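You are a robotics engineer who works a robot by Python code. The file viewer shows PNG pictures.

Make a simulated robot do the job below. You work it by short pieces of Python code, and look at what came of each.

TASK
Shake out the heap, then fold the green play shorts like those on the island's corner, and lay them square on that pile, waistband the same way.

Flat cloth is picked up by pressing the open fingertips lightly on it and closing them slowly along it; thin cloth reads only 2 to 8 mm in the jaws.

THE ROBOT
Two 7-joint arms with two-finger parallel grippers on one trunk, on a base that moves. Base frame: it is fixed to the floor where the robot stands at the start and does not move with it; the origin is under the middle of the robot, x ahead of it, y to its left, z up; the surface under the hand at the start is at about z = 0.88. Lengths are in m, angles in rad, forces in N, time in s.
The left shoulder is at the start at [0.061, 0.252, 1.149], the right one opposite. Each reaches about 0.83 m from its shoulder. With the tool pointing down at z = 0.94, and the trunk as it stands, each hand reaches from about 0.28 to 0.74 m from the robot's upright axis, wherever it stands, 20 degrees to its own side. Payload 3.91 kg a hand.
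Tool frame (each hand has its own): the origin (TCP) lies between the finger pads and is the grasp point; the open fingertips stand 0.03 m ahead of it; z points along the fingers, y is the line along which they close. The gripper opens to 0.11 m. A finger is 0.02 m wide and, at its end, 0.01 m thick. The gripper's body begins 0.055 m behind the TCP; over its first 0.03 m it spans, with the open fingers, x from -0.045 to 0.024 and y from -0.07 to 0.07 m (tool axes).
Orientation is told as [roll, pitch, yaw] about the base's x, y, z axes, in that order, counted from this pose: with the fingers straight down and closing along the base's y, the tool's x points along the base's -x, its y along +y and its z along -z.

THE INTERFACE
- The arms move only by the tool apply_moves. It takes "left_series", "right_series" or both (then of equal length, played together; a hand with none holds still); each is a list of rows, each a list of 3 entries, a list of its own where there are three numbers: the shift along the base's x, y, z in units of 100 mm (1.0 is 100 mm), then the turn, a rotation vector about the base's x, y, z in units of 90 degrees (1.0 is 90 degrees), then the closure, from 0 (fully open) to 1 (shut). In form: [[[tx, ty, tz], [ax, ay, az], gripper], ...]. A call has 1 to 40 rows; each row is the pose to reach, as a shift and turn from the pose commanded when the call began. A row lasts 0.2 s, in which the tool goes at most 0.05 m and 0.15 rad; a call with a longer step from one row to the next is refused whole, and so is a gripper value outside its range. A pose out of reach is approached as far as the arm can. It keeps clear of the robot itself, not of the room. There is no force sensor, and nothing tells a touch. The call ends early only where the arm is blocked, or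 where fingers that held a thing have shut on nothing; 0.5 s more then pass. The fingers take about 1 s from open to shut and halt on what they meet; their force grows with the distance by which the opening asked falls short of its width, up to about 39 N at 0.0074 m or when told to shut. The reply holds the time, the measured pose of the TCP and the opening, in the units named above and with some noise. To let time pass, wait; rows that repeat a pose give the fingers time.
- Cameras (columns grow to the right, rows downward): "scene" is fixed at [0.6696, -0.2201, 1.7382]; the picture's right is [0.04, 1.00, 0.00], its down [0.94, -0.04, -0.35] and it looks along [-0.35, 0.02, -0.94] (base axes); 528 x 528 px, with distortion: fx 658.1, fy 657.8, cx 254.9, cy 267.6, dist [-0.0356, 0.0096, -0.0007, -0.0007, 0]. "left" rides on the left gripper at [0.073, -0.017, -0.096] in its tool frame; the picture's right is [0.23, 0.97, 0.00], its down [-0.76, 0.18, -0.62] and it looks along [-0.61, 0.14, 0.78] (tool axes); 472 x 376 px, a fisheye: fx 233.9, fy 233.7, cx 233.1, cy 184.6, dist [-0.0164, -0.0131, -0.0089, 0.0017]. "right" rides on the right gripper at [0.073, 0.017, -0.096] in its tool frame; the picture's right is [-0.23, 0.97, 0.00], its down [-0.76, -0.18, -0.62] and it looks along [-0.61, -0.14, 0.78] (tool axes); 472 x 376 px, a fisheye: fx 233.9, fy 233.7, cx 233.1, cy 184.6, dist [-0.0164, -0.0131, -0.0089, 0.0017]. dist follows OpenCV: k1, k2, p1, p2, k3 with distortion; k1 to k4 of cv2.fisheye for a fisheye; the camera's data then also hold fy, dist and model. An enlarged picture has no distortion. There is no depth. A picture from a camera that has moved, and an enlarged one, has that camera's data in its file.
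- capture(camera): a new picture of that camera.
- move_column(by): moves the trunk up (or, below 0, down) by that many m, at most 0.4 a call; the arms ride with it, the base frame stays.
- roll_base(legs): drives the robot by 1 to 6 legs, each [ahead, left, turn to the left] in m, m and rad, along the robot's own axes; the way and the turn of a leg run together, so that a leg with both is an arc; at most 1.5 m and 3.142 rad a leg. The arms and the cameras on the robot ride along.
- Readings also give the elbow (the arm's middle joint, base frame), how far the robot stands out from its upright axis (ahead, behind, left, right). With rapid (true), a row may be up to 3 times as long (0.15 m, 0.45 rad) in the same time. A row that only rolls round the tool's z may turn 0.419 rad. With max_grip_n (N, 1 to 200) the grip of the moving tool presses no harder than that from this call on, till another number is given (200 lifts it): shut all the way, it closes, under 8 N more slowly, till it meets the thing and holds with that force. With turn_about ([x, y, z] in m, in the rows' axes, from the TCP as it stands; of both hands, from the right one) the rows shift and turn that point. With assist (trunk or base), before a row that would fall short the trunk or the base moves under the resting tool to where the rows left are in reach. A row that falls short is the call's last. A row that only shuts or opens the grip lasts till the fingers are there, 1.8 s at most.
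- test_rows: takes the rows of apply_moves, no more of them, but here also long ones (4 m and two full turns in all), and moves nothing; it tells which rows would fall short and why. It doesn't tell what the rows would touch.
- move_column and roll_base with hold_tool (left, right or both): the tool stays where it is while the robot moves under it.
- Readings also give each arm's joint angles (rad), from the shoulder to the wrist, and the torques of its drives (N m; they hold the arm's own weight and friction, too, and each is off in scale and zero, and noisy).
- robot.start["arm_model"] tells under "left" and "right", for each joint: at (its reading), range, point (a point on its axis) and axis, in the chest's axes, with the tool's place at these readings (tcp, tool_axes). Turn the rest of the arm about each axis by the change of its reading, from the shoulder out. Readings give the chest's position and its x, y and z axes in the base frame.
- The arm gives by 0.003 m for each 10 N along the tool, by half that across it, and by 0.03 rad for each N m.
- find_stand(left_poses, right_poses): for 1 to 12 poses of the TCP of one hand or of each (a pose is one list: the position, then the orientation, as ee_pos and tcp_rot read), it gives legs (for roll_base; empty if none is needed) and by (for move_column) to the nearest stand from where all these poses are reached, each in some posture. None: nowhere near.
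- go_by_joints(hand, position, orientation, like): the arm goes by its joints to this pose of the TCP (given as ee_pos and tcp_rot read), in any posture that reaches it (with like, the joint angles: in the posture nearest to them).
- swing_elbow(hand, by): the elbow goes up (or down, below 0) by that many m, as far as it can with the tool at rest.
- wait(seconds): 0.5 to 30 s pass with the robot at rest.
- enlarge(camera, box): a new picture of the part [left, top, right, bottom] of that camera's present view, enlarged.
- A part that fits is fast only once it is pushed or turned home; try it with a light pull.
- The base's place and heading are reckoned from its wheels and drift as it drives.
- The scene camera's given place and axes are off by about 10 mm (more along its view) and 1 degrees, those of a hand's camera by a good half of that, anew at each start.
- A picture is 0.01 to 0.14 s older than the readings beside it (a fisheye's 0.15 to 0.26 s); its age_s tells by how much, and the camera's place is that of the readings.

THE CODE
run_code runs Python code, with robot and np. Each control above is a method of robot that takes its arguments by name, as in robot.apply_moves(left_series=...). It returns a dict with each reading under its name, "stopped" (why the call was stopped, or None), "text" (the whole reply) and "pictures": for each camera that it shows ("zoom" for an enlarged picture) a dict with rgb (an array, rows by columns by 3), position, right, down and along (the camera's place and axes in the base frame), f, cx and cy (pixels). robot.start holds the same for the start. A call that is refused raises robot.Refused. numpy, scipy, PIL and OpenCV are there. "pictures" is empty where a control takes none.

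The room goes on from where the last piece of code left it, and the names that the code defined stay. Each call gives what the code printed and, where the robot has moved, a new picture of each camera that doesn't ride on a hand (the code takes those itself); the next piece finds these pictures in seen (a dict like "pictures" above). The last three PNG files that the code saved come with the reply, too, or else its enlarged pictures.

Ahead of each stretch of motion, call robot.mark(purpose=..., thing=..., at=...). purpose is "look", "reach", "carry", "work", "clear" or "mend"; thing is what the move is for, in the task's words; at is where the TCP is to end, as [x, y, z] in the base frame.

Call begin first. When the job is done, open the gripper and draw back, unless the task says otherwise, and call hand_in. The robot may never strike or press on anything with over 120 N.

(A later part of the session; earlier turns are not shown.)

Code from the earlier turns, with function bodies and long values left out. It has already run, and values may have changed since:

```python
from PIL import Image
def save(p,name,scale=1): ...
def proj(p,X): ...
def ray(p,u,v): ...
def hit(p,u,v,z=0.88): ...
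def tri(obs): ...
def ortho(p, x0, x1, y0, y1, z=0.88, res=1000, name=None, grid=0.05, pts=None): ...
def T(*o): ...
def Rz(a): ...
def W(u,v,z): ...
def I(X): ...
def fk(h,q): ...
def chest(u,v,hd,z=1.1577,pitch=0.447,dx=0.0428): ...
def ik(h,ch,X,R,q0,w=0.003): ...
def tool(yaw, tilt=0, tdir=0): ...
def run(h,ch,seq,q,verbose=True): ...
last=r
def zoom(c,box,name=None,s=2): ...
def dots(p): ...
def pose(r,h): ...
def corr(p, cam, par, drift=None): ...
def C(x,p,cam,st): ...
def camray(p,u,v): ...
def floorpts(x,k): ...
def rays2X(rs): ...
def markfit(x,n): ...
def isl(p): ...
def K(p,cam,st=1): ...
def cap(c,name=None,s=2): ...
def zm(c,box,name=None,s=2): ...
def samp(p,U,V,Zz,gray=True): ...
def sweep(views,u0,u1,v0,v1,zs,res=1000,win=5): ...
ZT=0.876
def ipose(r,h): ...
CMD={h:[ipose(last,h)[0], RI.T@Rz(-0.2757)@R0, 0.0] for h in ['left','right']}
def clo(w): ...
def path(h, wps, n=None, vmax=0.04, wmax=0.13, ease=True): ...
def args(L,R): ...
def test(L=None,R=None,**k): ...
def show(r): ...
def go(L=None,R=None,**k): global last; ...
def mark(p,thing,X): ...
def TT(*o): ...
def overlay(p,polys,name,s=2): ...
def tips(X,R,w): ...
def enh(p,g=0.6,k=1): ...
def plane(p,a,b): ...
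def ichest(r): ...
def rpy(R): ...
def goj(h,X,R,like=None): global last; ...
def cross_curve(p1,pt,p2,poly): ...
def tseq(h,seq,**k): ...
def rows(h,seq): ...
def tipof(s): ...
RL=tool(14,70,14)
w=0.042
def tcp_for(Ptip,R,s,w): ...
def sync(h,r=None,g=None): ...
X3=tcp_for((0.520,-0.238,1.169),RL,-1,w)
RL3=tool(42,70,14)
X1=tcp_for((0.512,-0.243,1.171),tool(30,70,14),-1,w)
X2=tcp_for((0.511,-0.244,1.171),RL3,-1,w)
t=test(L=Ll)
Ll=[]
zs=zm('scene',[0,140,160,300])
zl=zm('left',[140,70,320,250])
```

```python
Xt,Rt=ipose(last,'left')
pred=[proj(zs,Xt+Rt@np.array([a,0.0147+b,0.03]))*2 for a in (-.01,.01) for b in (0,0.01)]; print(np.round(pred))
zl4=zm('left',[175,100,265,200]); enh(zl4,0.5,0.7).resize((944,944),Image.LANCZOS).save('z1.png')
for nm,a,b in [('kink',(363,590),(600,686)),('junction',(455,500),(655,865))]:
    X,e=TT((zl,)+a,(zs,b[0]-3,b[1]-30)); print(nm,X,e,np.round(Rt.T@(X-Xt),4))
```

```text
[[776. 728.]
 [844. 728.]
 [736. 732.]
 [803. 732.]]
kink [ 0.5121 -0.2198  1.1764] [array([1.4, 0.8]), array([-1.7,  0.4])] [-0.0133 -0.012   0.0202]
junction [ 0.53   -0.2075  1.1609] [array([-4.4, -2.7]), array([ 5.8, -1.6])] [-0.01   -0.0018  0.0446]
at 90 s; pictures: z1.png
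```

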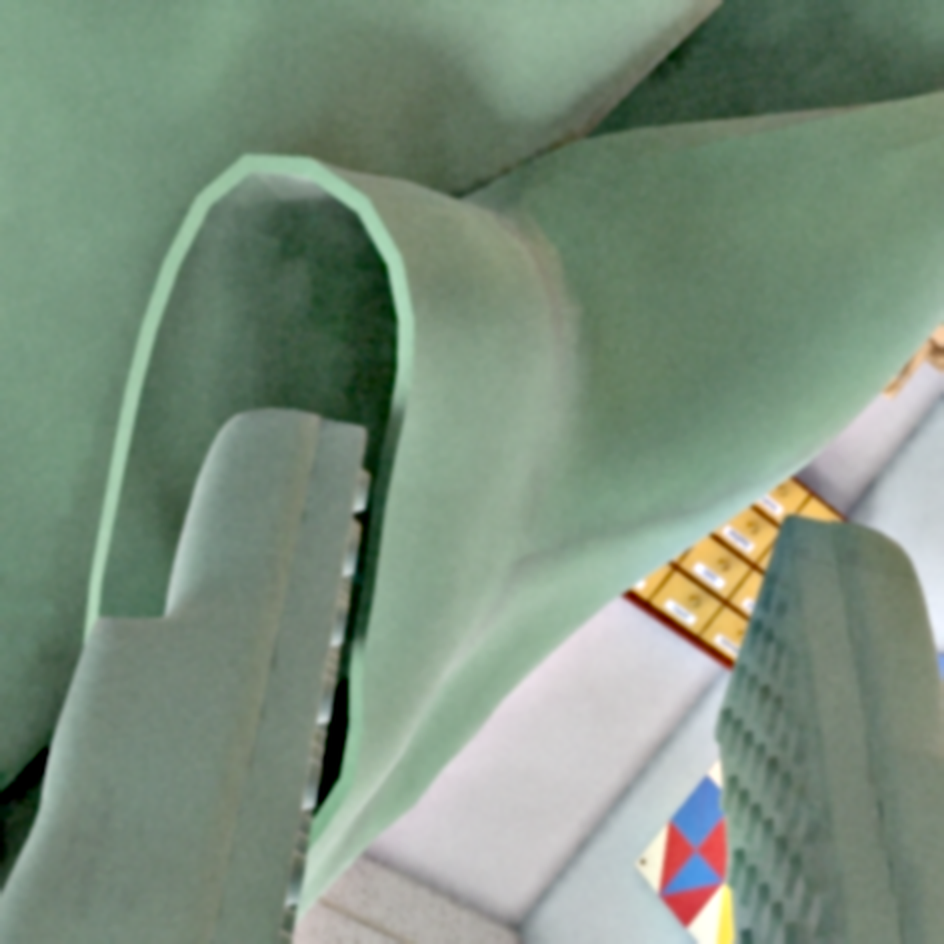

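```python
P0_=np.array([0.521,-0.230,1.165]); Ll=[]
for t_,ww in ((0.5,0.016),(1,0.004),(1,0.0)):
    Ll.append((tcp_for(P0_+t_*(RL3[:,2]*0.005+RL3[:,1]*0.002),RL3,-1,max(ww,0.002)),RL3,clo(ww)))
Ll.append(Ll[-1])
r=go(L=Ll); zs=zm('scene',[0,140,160,300]); zl=zm('left',[140,70,320,250])
enh(zs,0.8,1).resize((1056,1056),Image.LANCZOS).save('z1.png'); enh(zl,0.6,1).resize((944,944),Image.LANCZOS).save('z2.png')
```

```text
left pos [ 0.4948 -0.2291  1.1701] d(mm) [-0.4  0.   0.1] rot err [ 0.006 -0.    -0.003] w 0.0019 q [2.501, -0.086, -1.756, 1.663, 0.892, -1.763, 2.395] tq [15.99, 2.98, 7.43, -2.38, -0.8, -0.22, -0.17] elb [0.31 0.03 1.3 ]
right pos [ 0.54   -0.2381  1.3848] d(mm) [-0.  -0.1 -0.2] rot err [-0.003  0.    -0.002] w 0.0022 q [2.745, -0.098, -1.6, 0.768, 1.234, -1.995, 1.127] tq [17.63, 3.84, 3.15, -4.08, -0.89, 0.09, 0.0] elb [ 0.27 -0.35  1.37]
t 91.4 stopped None chest [ 0.004 -0.168  1.157]
["left joints allow a turn about the tool's z of: [2.618, -0.873]"]
at 93 s; pictures: scene, z1.png, z2.png
```

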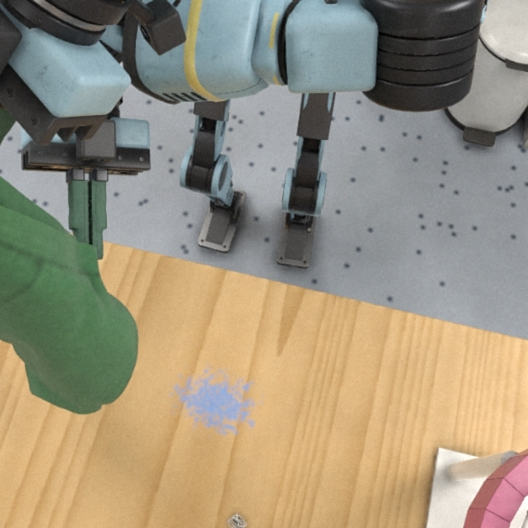

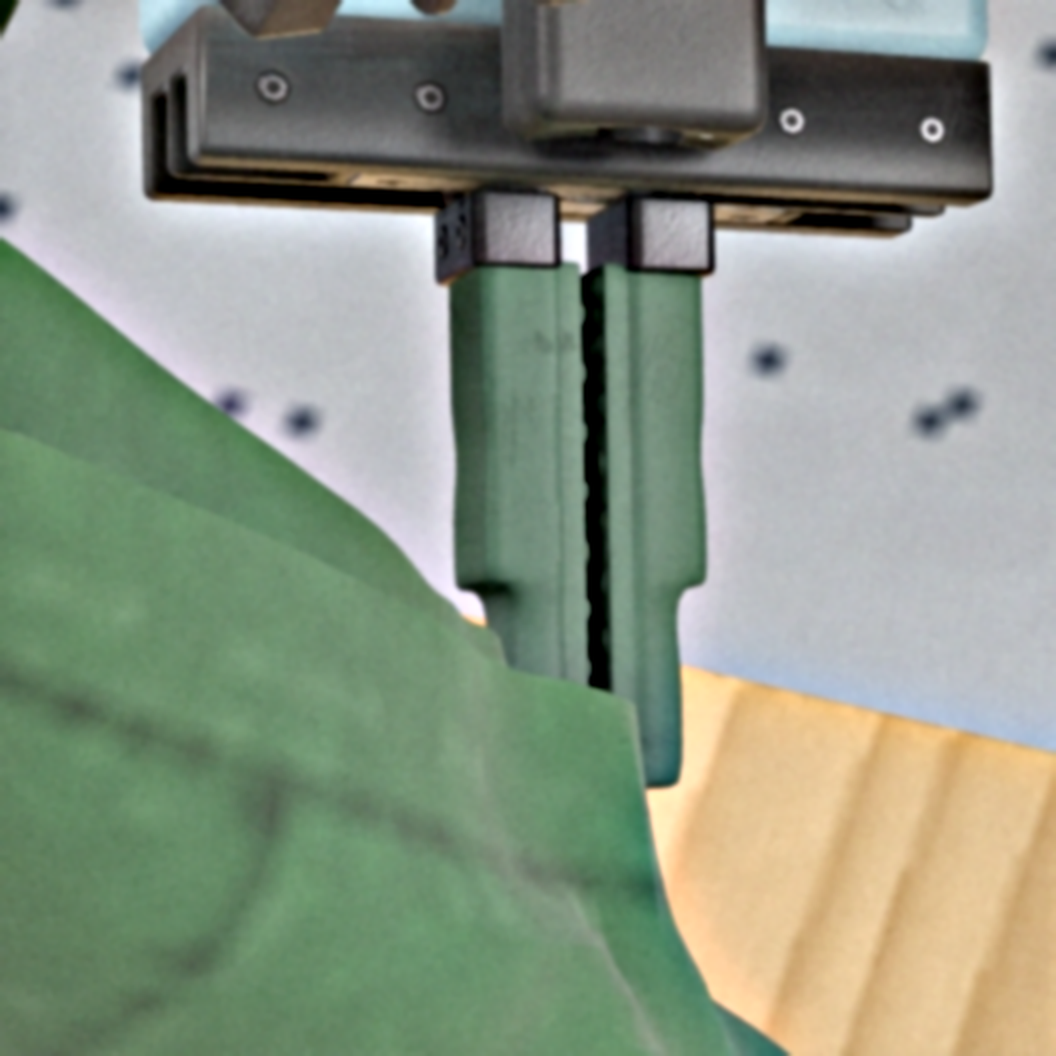

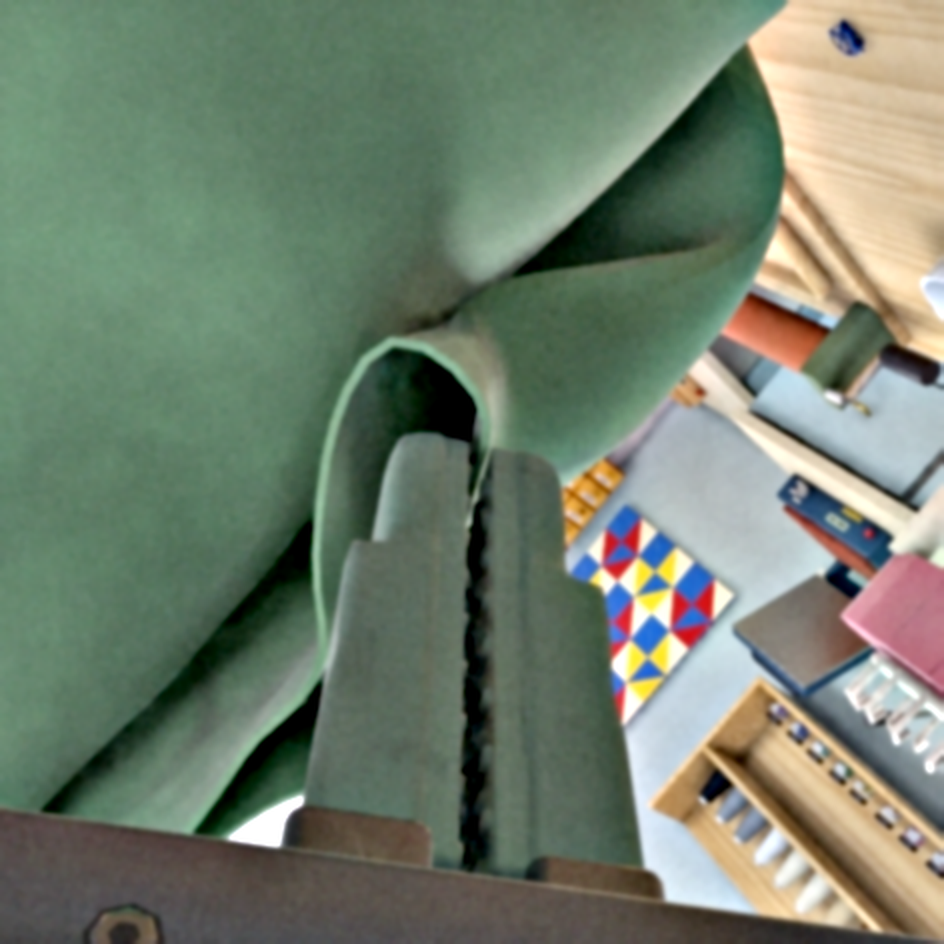

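```python
XR=np.array([0.47,-0.28,1.33]); XL=np.array([0.47,-0.06,1.33]); RR=tool(70,45,0); RL=tool(-30,45,0)
Rr=path('right',[(XR,RR,1)],n=18)
Ll=path('left',[((0.485,-0.125,1.205),tool(10,60,5),1),(XL,RL,1)],n=18)
print(np.round([np.linalg.norm(tipof(a)-tipof(b)) for a,b in zip(Ll,Rr)],3))
t=test(L=Ll,R=Rr)
if 'every row' in t['text']:
    mark('work','heap: spread the waistband to shake it out',XL)
    r=go(L=Ll,R=Rr); pr=cap('right','right.png'); pl=cap('left','left.png'); zs=zm('scene',[0,80,400,480],'z1.png')
```

```text
[0.211 0.21  0.209 0.209 0.209 0.209 0.21  0.21  0.209 0.209 0.209 0.209
 0.21  0.211 0.214 0.216 0.219 0.22 ]
every row is in reach
left pos [ 0.4705 -0.0598  1.3299] d(mm) [ 0.5  0.2 -0.1] rot err [ 0.001 -0.004 -0.004] w 0.0019 q [2.717, 0.48, -1.457, 1.693, 1.503, -1.642, 0.67] tq [13.91, -0.92, 7.59, -3.01, -0.85, 0.28, -0.13] elb [0.25 0.21 1.35]
right pos [ 0.47   -0.2796  1.3297] d(mm) [-0.   0.4 -0.3] rot err [0.004 0.001 0.005] w 0.0022 q [2.69, 0.513, -1.414, 1.716, 1.485, -1.688, -0.024] tq [14.27, -0.87, 5.72, -5.01, -0.9, 0.11, -0.11] elb [ 0.26 -0.55  1.34]
t 97.3 stopped None chest [ 0.004 -0.168  1.157]
["left joints allow a turn about the tool's z of: [3.665, -2.269]", "right joints allow a turn about the tool's z of: [2.967, -2.967]"]
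at 100 s; pictures: scene, right.png, left.png, z1.png
```

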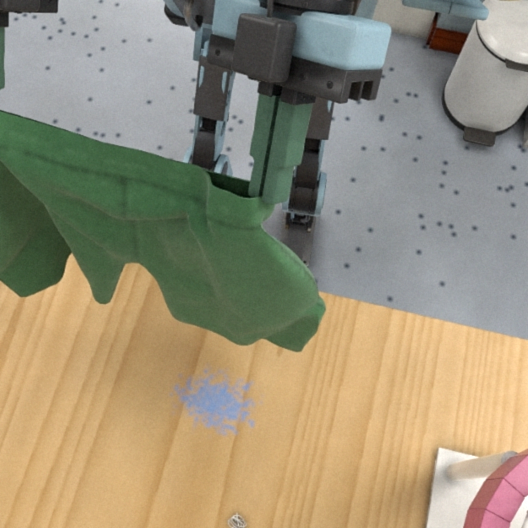

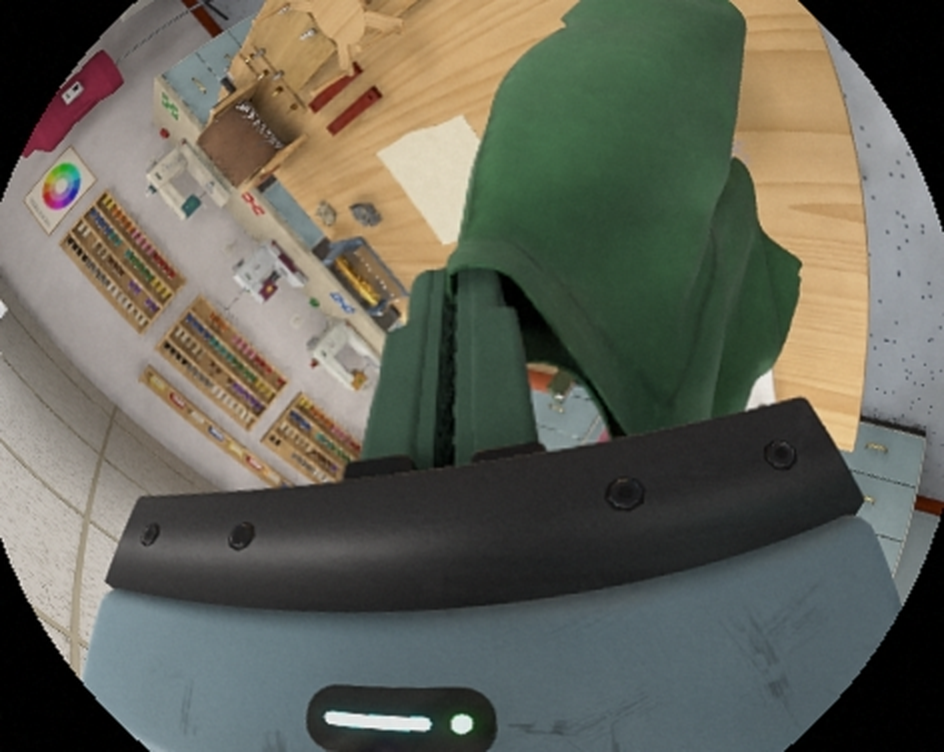

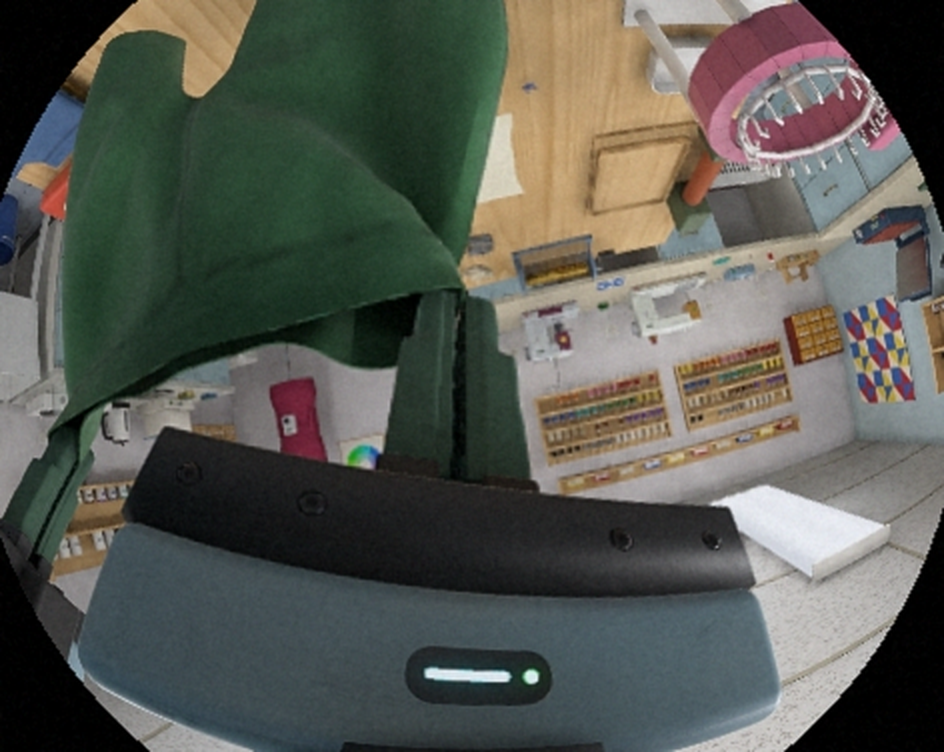

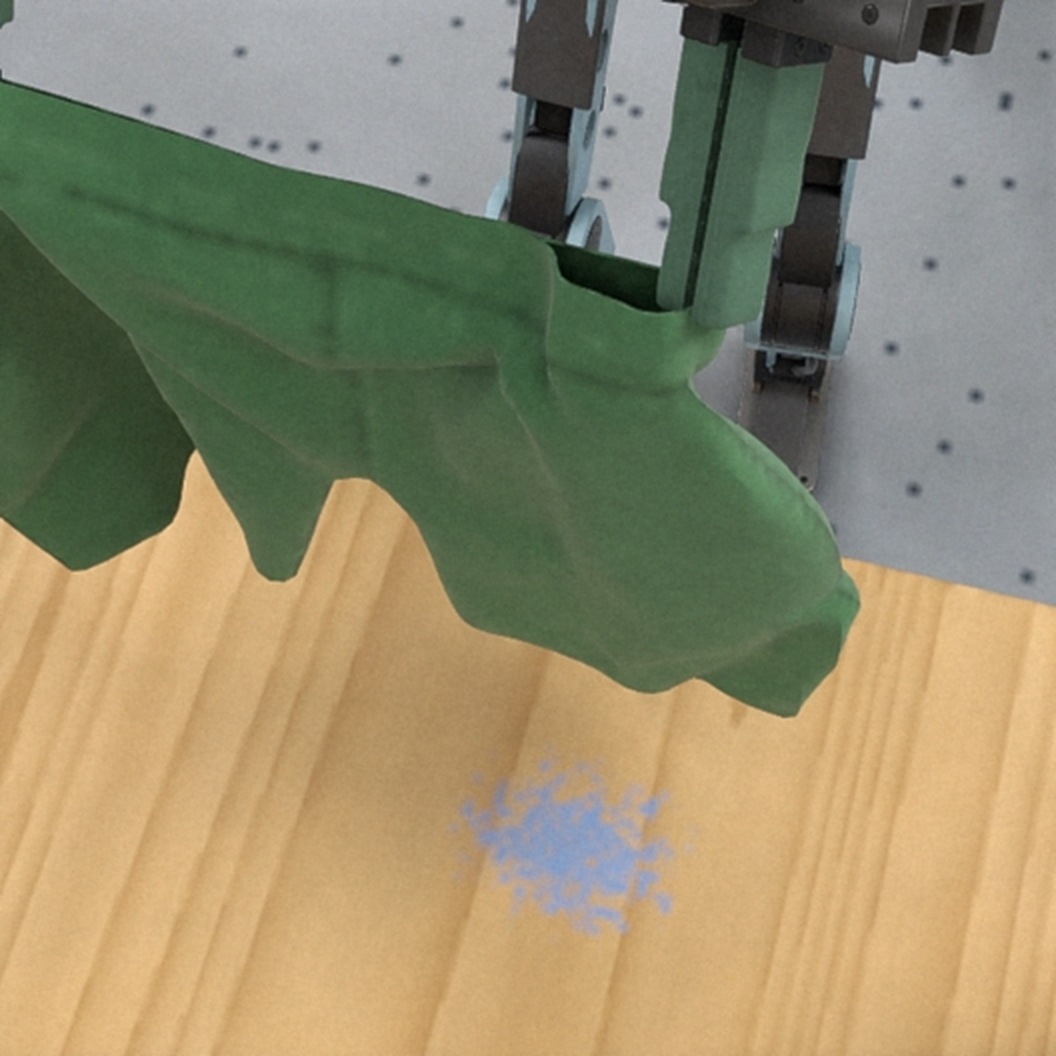

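```python
def both(u,z,tl,D=0.226,vc=-0.17,yl=5,yr=58):
    return (np.array([u,vc+D/2,z]),tool(yl,tl,0),1),(np.array([u,vc-D/2,z]),tool(yr,tl,0),1)
a,b=both(0.475,1.31,33)
Ll=path('left',[a],n=6); Rr=path('right',[b],n=6)
for i in range(3):
    for p_ in [(0.49,1.40,48),(0.49,1.40,48),(0.465,1.29,33),(0.465,1.29,33)]:
        a,b=both(*p_); Ll.append(a); Rr.append(b)
for p_ in [(0.475,1.305,33),(0.48,1.31,33)]:
    a,b=both(*p_); Ll.append(a); Rr.append(b)
t=test(L=Ll,R=Rr,rapid=True) if False else test(L=Ll,R=Rr)
if 'every row' in t['text']:
    mark('work','heap: shake it out',Ll[-1][0])
    r=go(L=Ll,R=Rr,rapid=True); robot.wait(seconds=1.0); pr=cap('right','right.png'); pl=cap('left','left.png'); zs=zm('scene',[0,80,400,480],'z1.png')
```

```text
every row is in reach
left pos [ 0.48   -0.0573  1.31  ] d(mm) [-0.  -0.3  0. ] rot err [ 0.005 -0.007 -0.001] w 0.0019 q [2.674, 0.436, -1.456, 1.548, 1.634, -1.712, 1.192] tq [15.9, -1.18, 7.96, -2.77, -0.47, 0.16, -0.07] elb [0.26 0.2  1.34]
right pos [ 0.4801 -0.2833  1.3104] d(mm) [ 0.1 -0.3  0.4] rot err [0.003 0.001 0.004] w 0.0022 q [2.648, 0.473, -1.415, 1.571, 1.618, -1.752, 0.101] tq [15.57, -0.81, 5.5, -4.18, -0.58, 0.18, 0.03] elb [ 0.27 -0.54  1.33]
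t 106.0 stopped None chest [ 0.004 -0.168  1.157]
["left joints allow a turn about the tool's z of: [4.189, -1.745]", "right joints allow a turn about the tool's z of: [2.967, -2.967]"]
at 110 s; pictures: scene, right.png, left.png, z1.png
```

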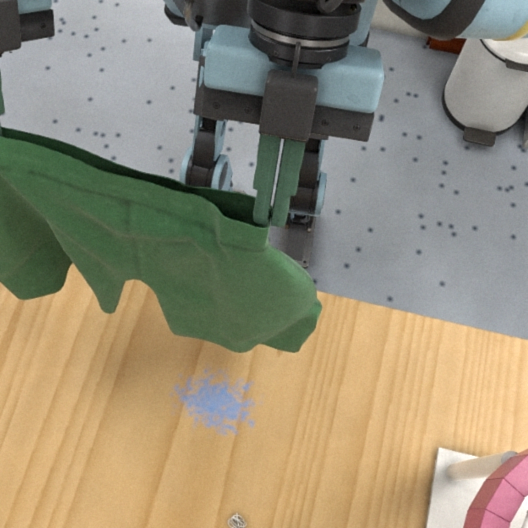

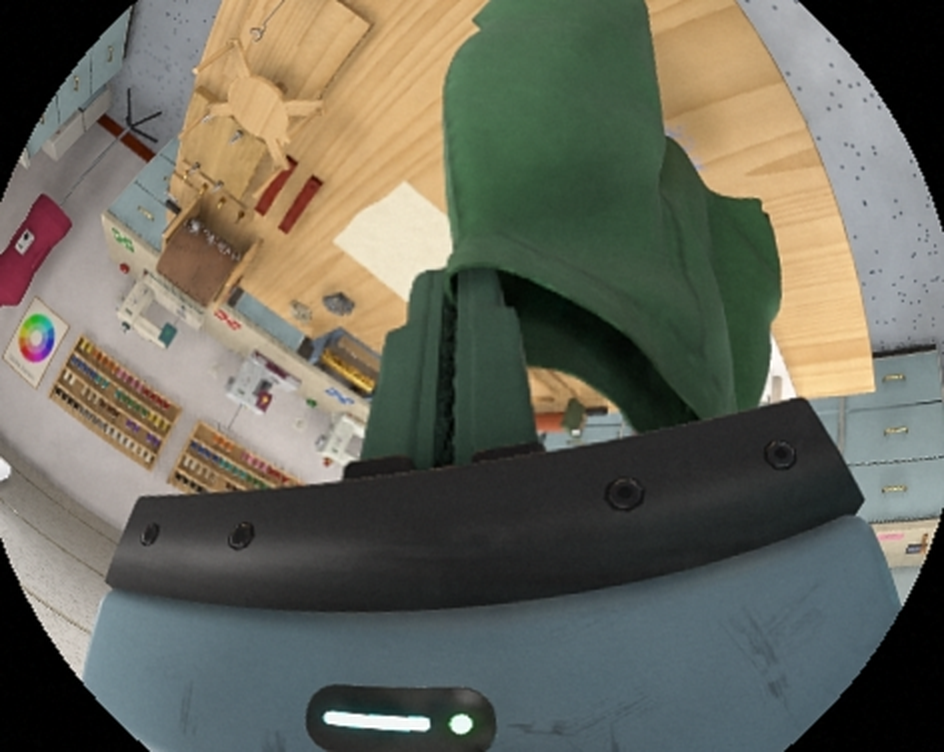

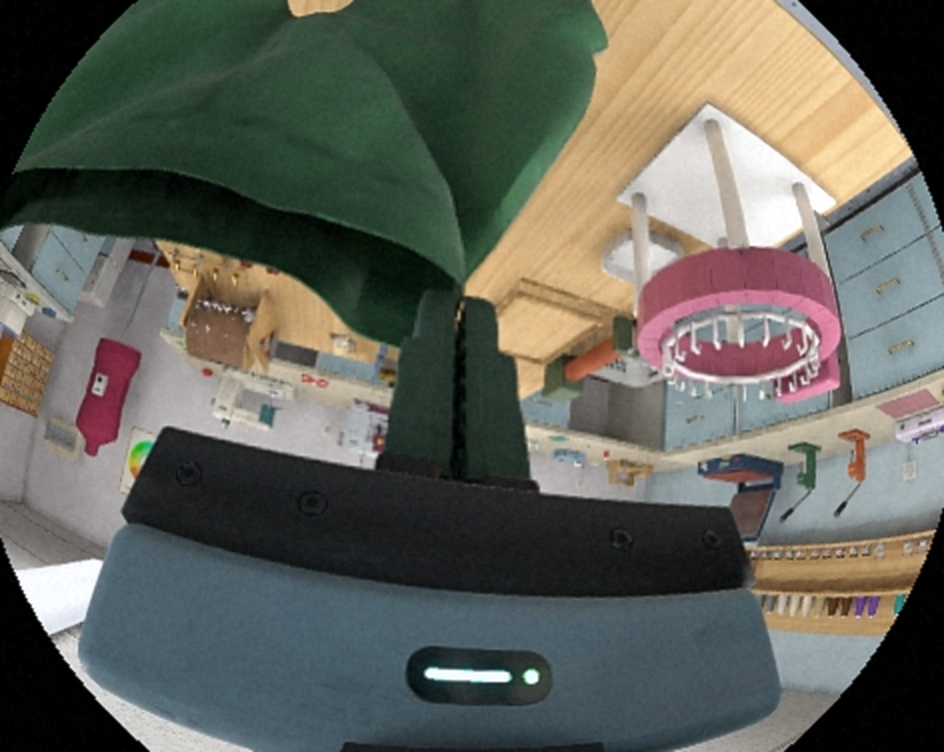

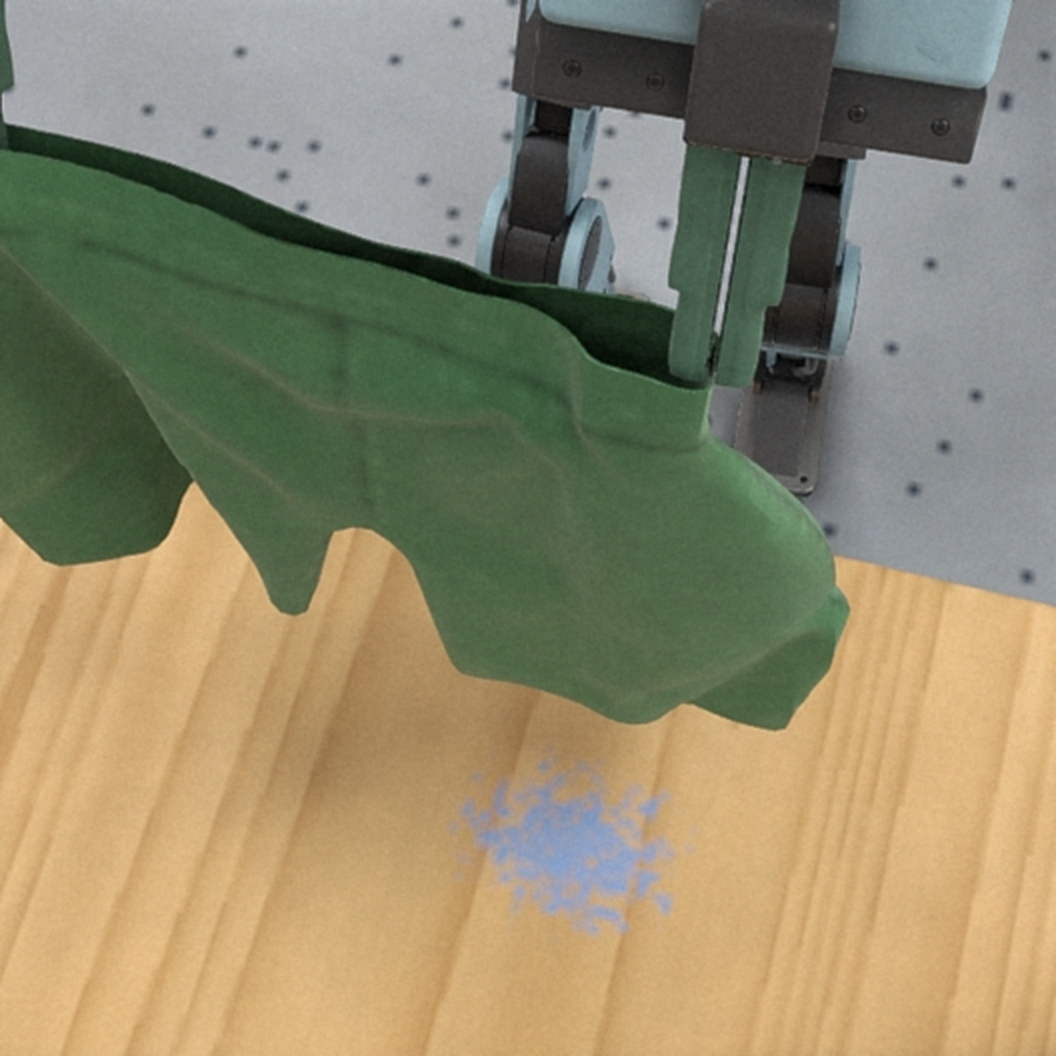

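```python
for u,v in [(65,565),(170,535),(295,612),(465,672),(640,722),(790,728),(848,610),(355,528)]:
    print((u,v),[np.round(hit(zs,u/2,v/2,z),3)[:2] for z in (0.96,1.0,1.05)])
zl=zm('left',[190,110,270,190]); zr=zm('right',[190,100,290,200])
Image.fromarray(np.hstack([np.array(enh(zl,0.5,0.5)),np.array(enh(zr,0.6,0.5))])).resize((1416,708),Image.LANCZOS).save('z1.png')
print(TT((zs,790,728),(pl,605,45)),TT((zs,295,612),(pr,480,20)))
```

```text
(65, 565) [array([ 0.527, -0.353]), array([ 0.536, -0.336]), array([ 0.547, -0.314])]
(170, 535) [array([ 0.501, -0.31 ]), array([ 0.512, -0.295]), array([ 0.525, -0.276])]
(295, 612) [array([ 0.524, -0.241]), array([ 0.533, -0.23 ]), array([ 0.545, -0.216])]
(465, 672) [array([ 0.534, -0.157]), array([ 0.542, -0.15 ]), array([ 0.553, -0.141])]
(640, 722) [array([ 0.538, -0.073]), array([ 0.547, -0.071]), array([ 0.557, -0.068])]
(790, 728) [array([ 0.525, -0.006]), array([ 0.535, -0.007]), array([ 0.546, -0.008])]
(848, 610) [array([0.465, 0.009]), array([0.477, 0.007]), array([0.492, 0.005])]
(355, 528) [array([ 0.478, -0.226]), array([ 0.49 , -0.215]), array([ 0.504, -0.202])]
(array([0.5301, 0.0053, 1.0038]), [array([15.9, -2.3]), array([-8.7, -1.6])]) (array([ 0.5523, -0.2856,  1.0156]), [array([-72. ,   1.8]), array([36.1, 16.3])])
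at 114 s; pictures: z1.png
```

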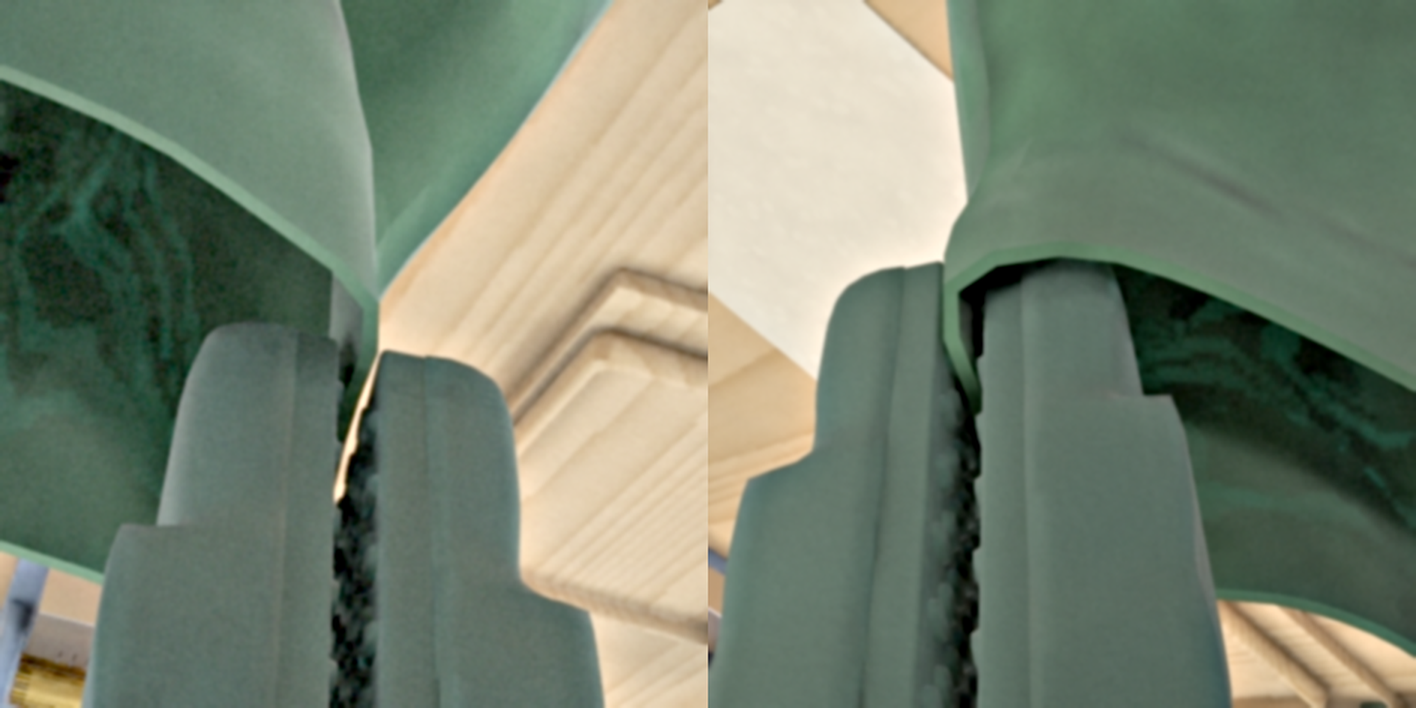

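```python
def both(u,z,tl,D=0.230,vc=-0.17,yl=5,yr=55):
    # u,z: fingertips
    o=[]
    for s,y in ((1,yl),(-1,yr)):
        R=tool(y,tl,0); o.append((np.array([u,vc+s*D/2,z])-R[:,2]*0.03,R,1))
    return o
def path2(ws,n=None,**k): return path('left',[w_[0] for w_ in ws],n=n,**k),path('right',[w_[1] for w_ in ws],n=n,**k)
far=both(0.680,1.225,50,vc=-0.245)
Ll,Rr=path2([far],n=12)
lay=[both(0.64,1.165,50,vc=-0.243),both(0.55,1.06,50,vc=-0.235),both(0.46,0.965,50,vc=-0.225),both(0.378,0.888,50,vc=-0.22)]
t=test(L=Ll+[a for a,b in lay],R=Rr+[b for a,b in lay])
if 'every row' in t['text']:
    mark('carry','green play shorts: lay them out flat',far[0][0])
    r=go(L=Ll,R=Rr); pr=cap('right','right.png'); pl=cap('left','left.png')
```

```text
right hand would fall short: row 16 (row 16: joint 4 at its end (1 is at the shoulder); short by 0.062 m and 0.0 rad; the last pose is in reach with the trunk moved by 0.05 m; with assist the robot looks for a place from which the rows are in reach)
at 114 s; pictures: scene
```

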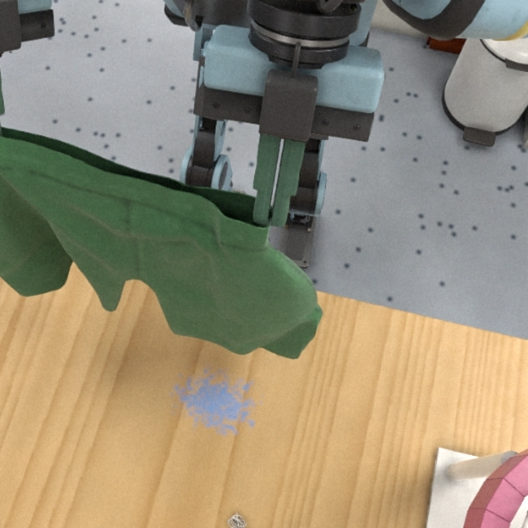

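```python
for tl in (36,30,24):
    lay=[both(0.64,1.165,48,vc=-0.243),both(0.55,1.06,42,vc=-0.233),both(0.46,0.965,(42+tl)/2,vc=-0.222),both(0.378,0.888,tl,vc=-0.215)]
    print(tl); t=test(L=Ll+[a for a,b in lay],R=Rr+[b for a,b in lay])
    if 'every row' in t['text']: break
if 'every row' in t['text']:
    mark('carry','green play shorts: lay them out flat',far[0][0])
    r=go(L=Ll,R=Rr); pr=cap('right','right.png'); pl=cap('left','left.png')
```

```text
36
every row is in reach
left pos [ 0.6572 -0.1302  1.2436] d(mm) [ 0.2 -0.2 -0.7] rot err [ 0.008 -0.004 -0.005] w 0.0019 q [2.461, 0.126, -1.621, 1.08, 1.234, -1.278, 1.086] tq [20.73, 1.42, 7.95, -2.01, -0.62, 0.44, -0.03] elb [0.32 0.1  1.29]
right pos [ 0.6566 -0.3599  1.2446] d(mm) [-0.5  0.1  0.3] rot err [ 0.    -0.003  0.003] w 0.0022 q [2.426, 0.55, -1.548, 1.36, 1.213, -1.279, -0.094] tq [19.88, -2.08, 6.08, -2.87, -0.79, 0.46, 0.02] elb [ 0.3  -0.56  1.27]
t 117.4 stopped None chest [ 0.004 -0.168  1.158]
["left joints allow a turn about the tool's z of: [4.014, -1.92]", "right joints allow a turn about the tool's z of: [4.014, -2.967]"]
at 119 s; pictures: scene, right.png, left.png
```

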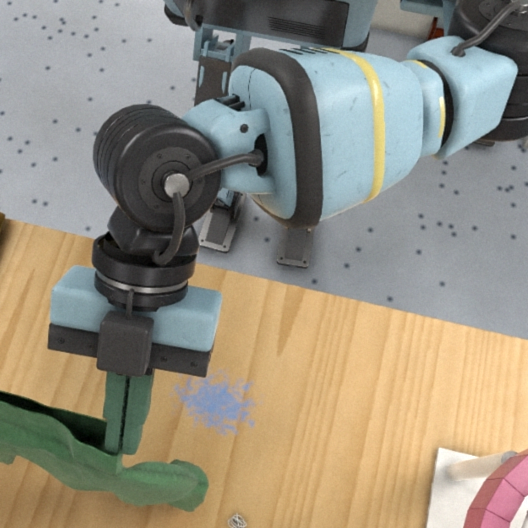

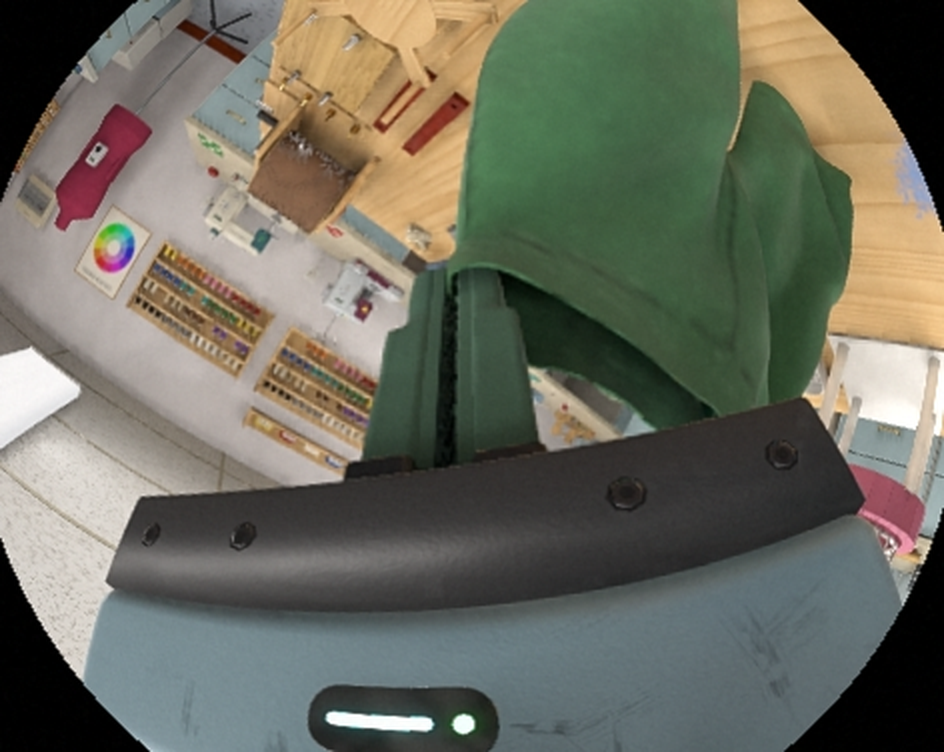

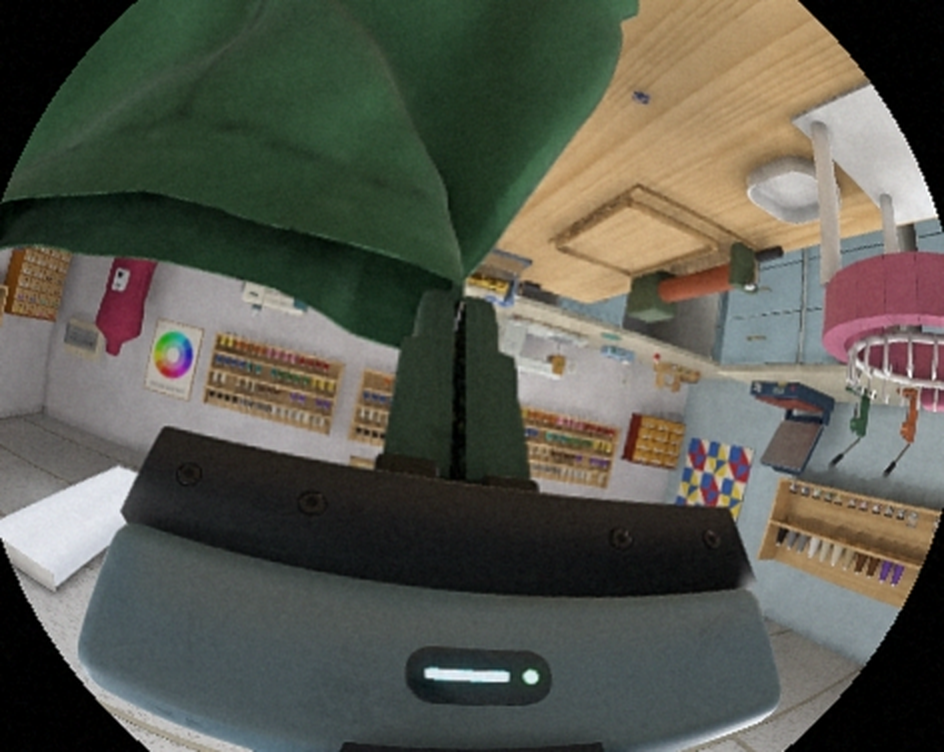

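```python
Ll,Rr=path2(lay,n=20)
mark('carry','green play shorts: lay them out flat',lay[-1][0][0])
r=go(L=Ll,R=Rr); pr=cap('right','right.png'); pl=cap('left','left.png'); ps=cap('scene')
ortho(ps,0.33,0.76,-0.47,0.1,z=ZT+0.004,res=1800,name='o3.png',grid=0.05);
```

```text
left pos [ 0.3596 -0.1006  0.9123] d(mm) [-0.8 -0.6  0. ] rot err [ 0.002 -0.004 -0.005] w 0.0019 q [2.082, 0.36, -1.941, 2.34, 0.796, -1.569, 2.154] tq [14.65, -1.09, 8.17, 1.25, -0.23, -0.13, -0.11] elb [0.34 0.18 1.16]
right pos [ 0.3615 -0.3299  0.9123] d(mm) [1.1 0.1 0. ] rot err [-0.003 -0.001  0.002] w 0.0022 q [1.967, 0.782, -1.88, 2.513, 0.654, -1.552, 0.873] tq [12.51, -0.19, 5.34, 2.16, -0.43, -0.27, -0.06] elb [ 0.28 -0.63  1.13]
t 124.4 stopped None chest [ 0.004 -0.168  1.158]
["left joints allow a turn about the tool's z of: [3.316, -1.396]", "right joints allow a turn about the tool's z of: [0.0, 0.0]"]
at 124 s; pictures: scene, right.png, left.png, o3.png
```

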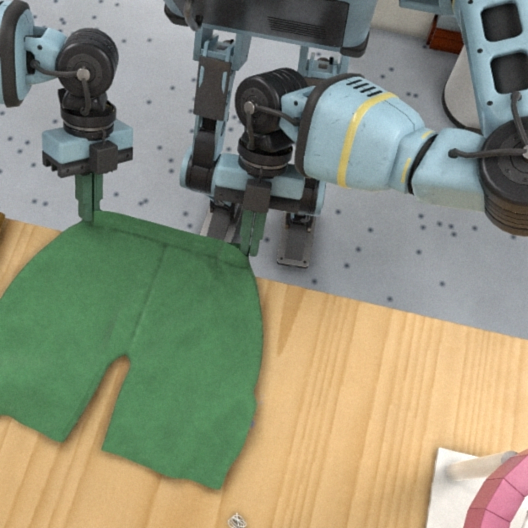

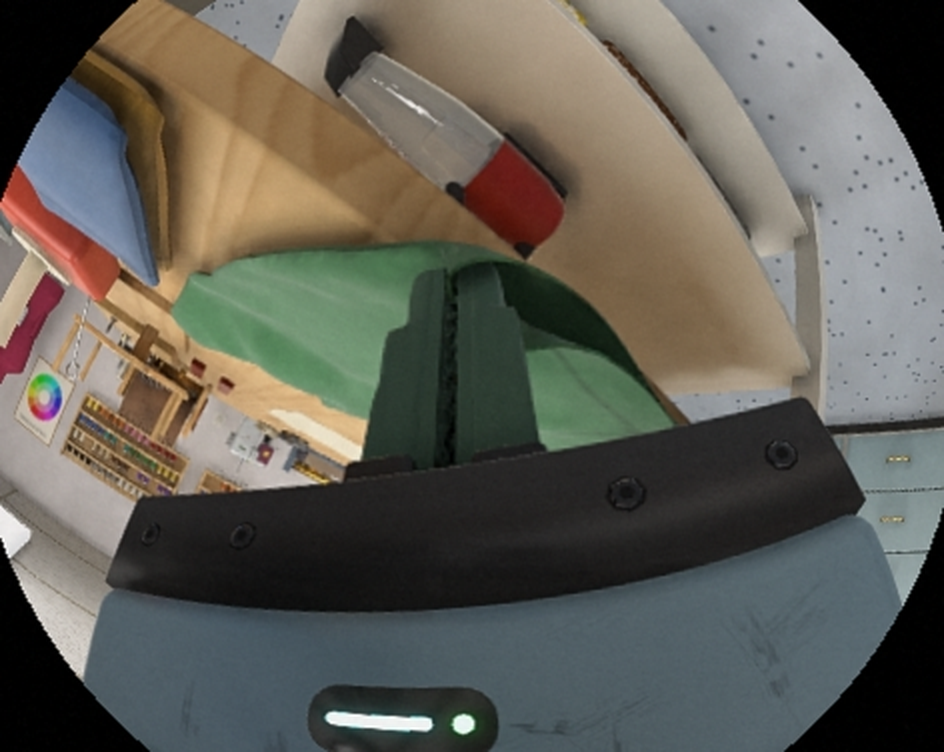

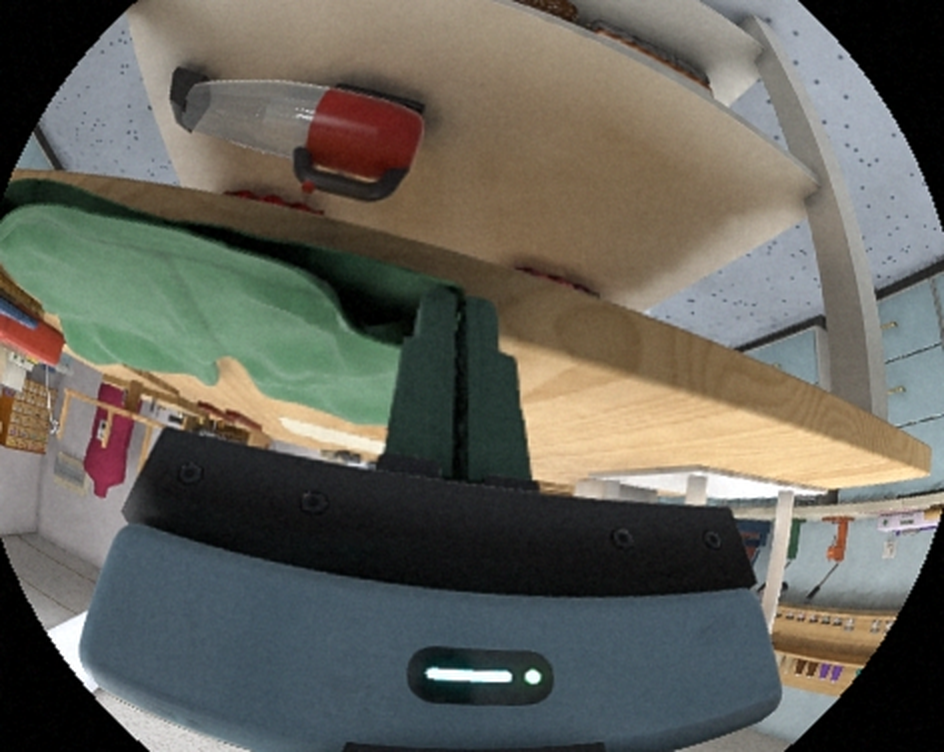

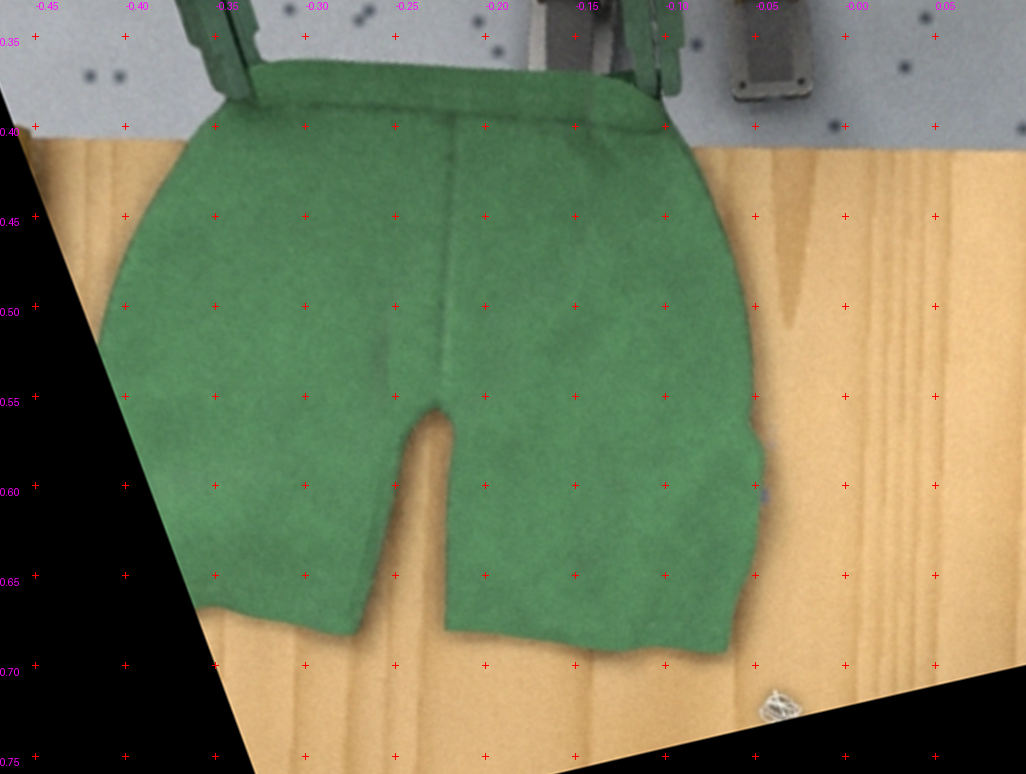

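```python
def at_tip(P,R,g): return (np.array(P,float)-R[:,2]*0.03,R,g)
Ll=[(CMD['left'][0],CMD['left'][1],clo(0.014))]; Rr=[(CMD['right'][0],CMD['right'][1],clo(0.014))]
sv={h:list(CMD[h]) for h in CMD}
for h in CMD: CMD[h][2]=clo(0.014)
Ll+=path('left',[at_tip((0.364,-0.10,0.908),tool(5,28,0),clo(0.014)),at_tip((0.37,-0.08,0.97),tool(3,15,0),clo(0.03)),at_tip((0.47,-0.04,1.09),tool(0,0,0),clo(0.05))],n=11)
Rr+=path('right',[at_tip((0.366,-0.33,0.908),tool(55,22,0),clo(0.014)),at_tip((0.375,-0.33,0.97),tool(40,8,0),clo(0.03)),at_tip((0.43,-0.30,1.09),tool(5,0,0),clo(0.05))],n=11)
CMD.update(sv)
t=test(L=Ll,R=Rr)
if 'every row' in t['text']:
    mark('clear','green play shorts',Ll[-1][0])
    r=go(L=Ll,R=Rr); pr=cap('right','right.png'); pl=cap('left','left.png'); ps=cap('scene')
    ortho(pr,0.33,0.80,-0.60,0.1,z=ZT+0.004,res=1500,name='o3.png',grid=0.05);
```

```text
every row is in reach
left pos [ 0.4697 -0.0401  1.1205] d(mm) [-0.3 -0.1  0.5] rot err [-0.002 -0.002 -0.005] w 0.0487 q [2.347, 0.483, -1.557, 1.573, 1.868, -1.735, 1.098] tq [18.57, -1.12, 8.51, -1.0, -0.05, 0.06, -0.1] elb [0.31 0.22 1.25]
right pos [ 0.43   -0.2994  1.1202] d(mm) [0.  0.6 0.2] rot err [-0.002  0.004 -0.   ] w 0.0487 q [2.342, 0.579, -1.508, 1.765, 1.892, -1.754, 1.148] tq [17.58, -0.89, 6.02, -2.5, 0.01, -0.17, 0.02] elb [ 0.3  -0.57  1.25]
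t 127.5 stopped None chest [ 0.003 -0.168  1.159]
["left joints allow a turn about the tool's z of: [4.014, -1.92]", "right joints allow a turn about the tool's z of: [1.92, -4.189]"]
at 128 s; pictures: scene, right.png, left.png, o3.png
```

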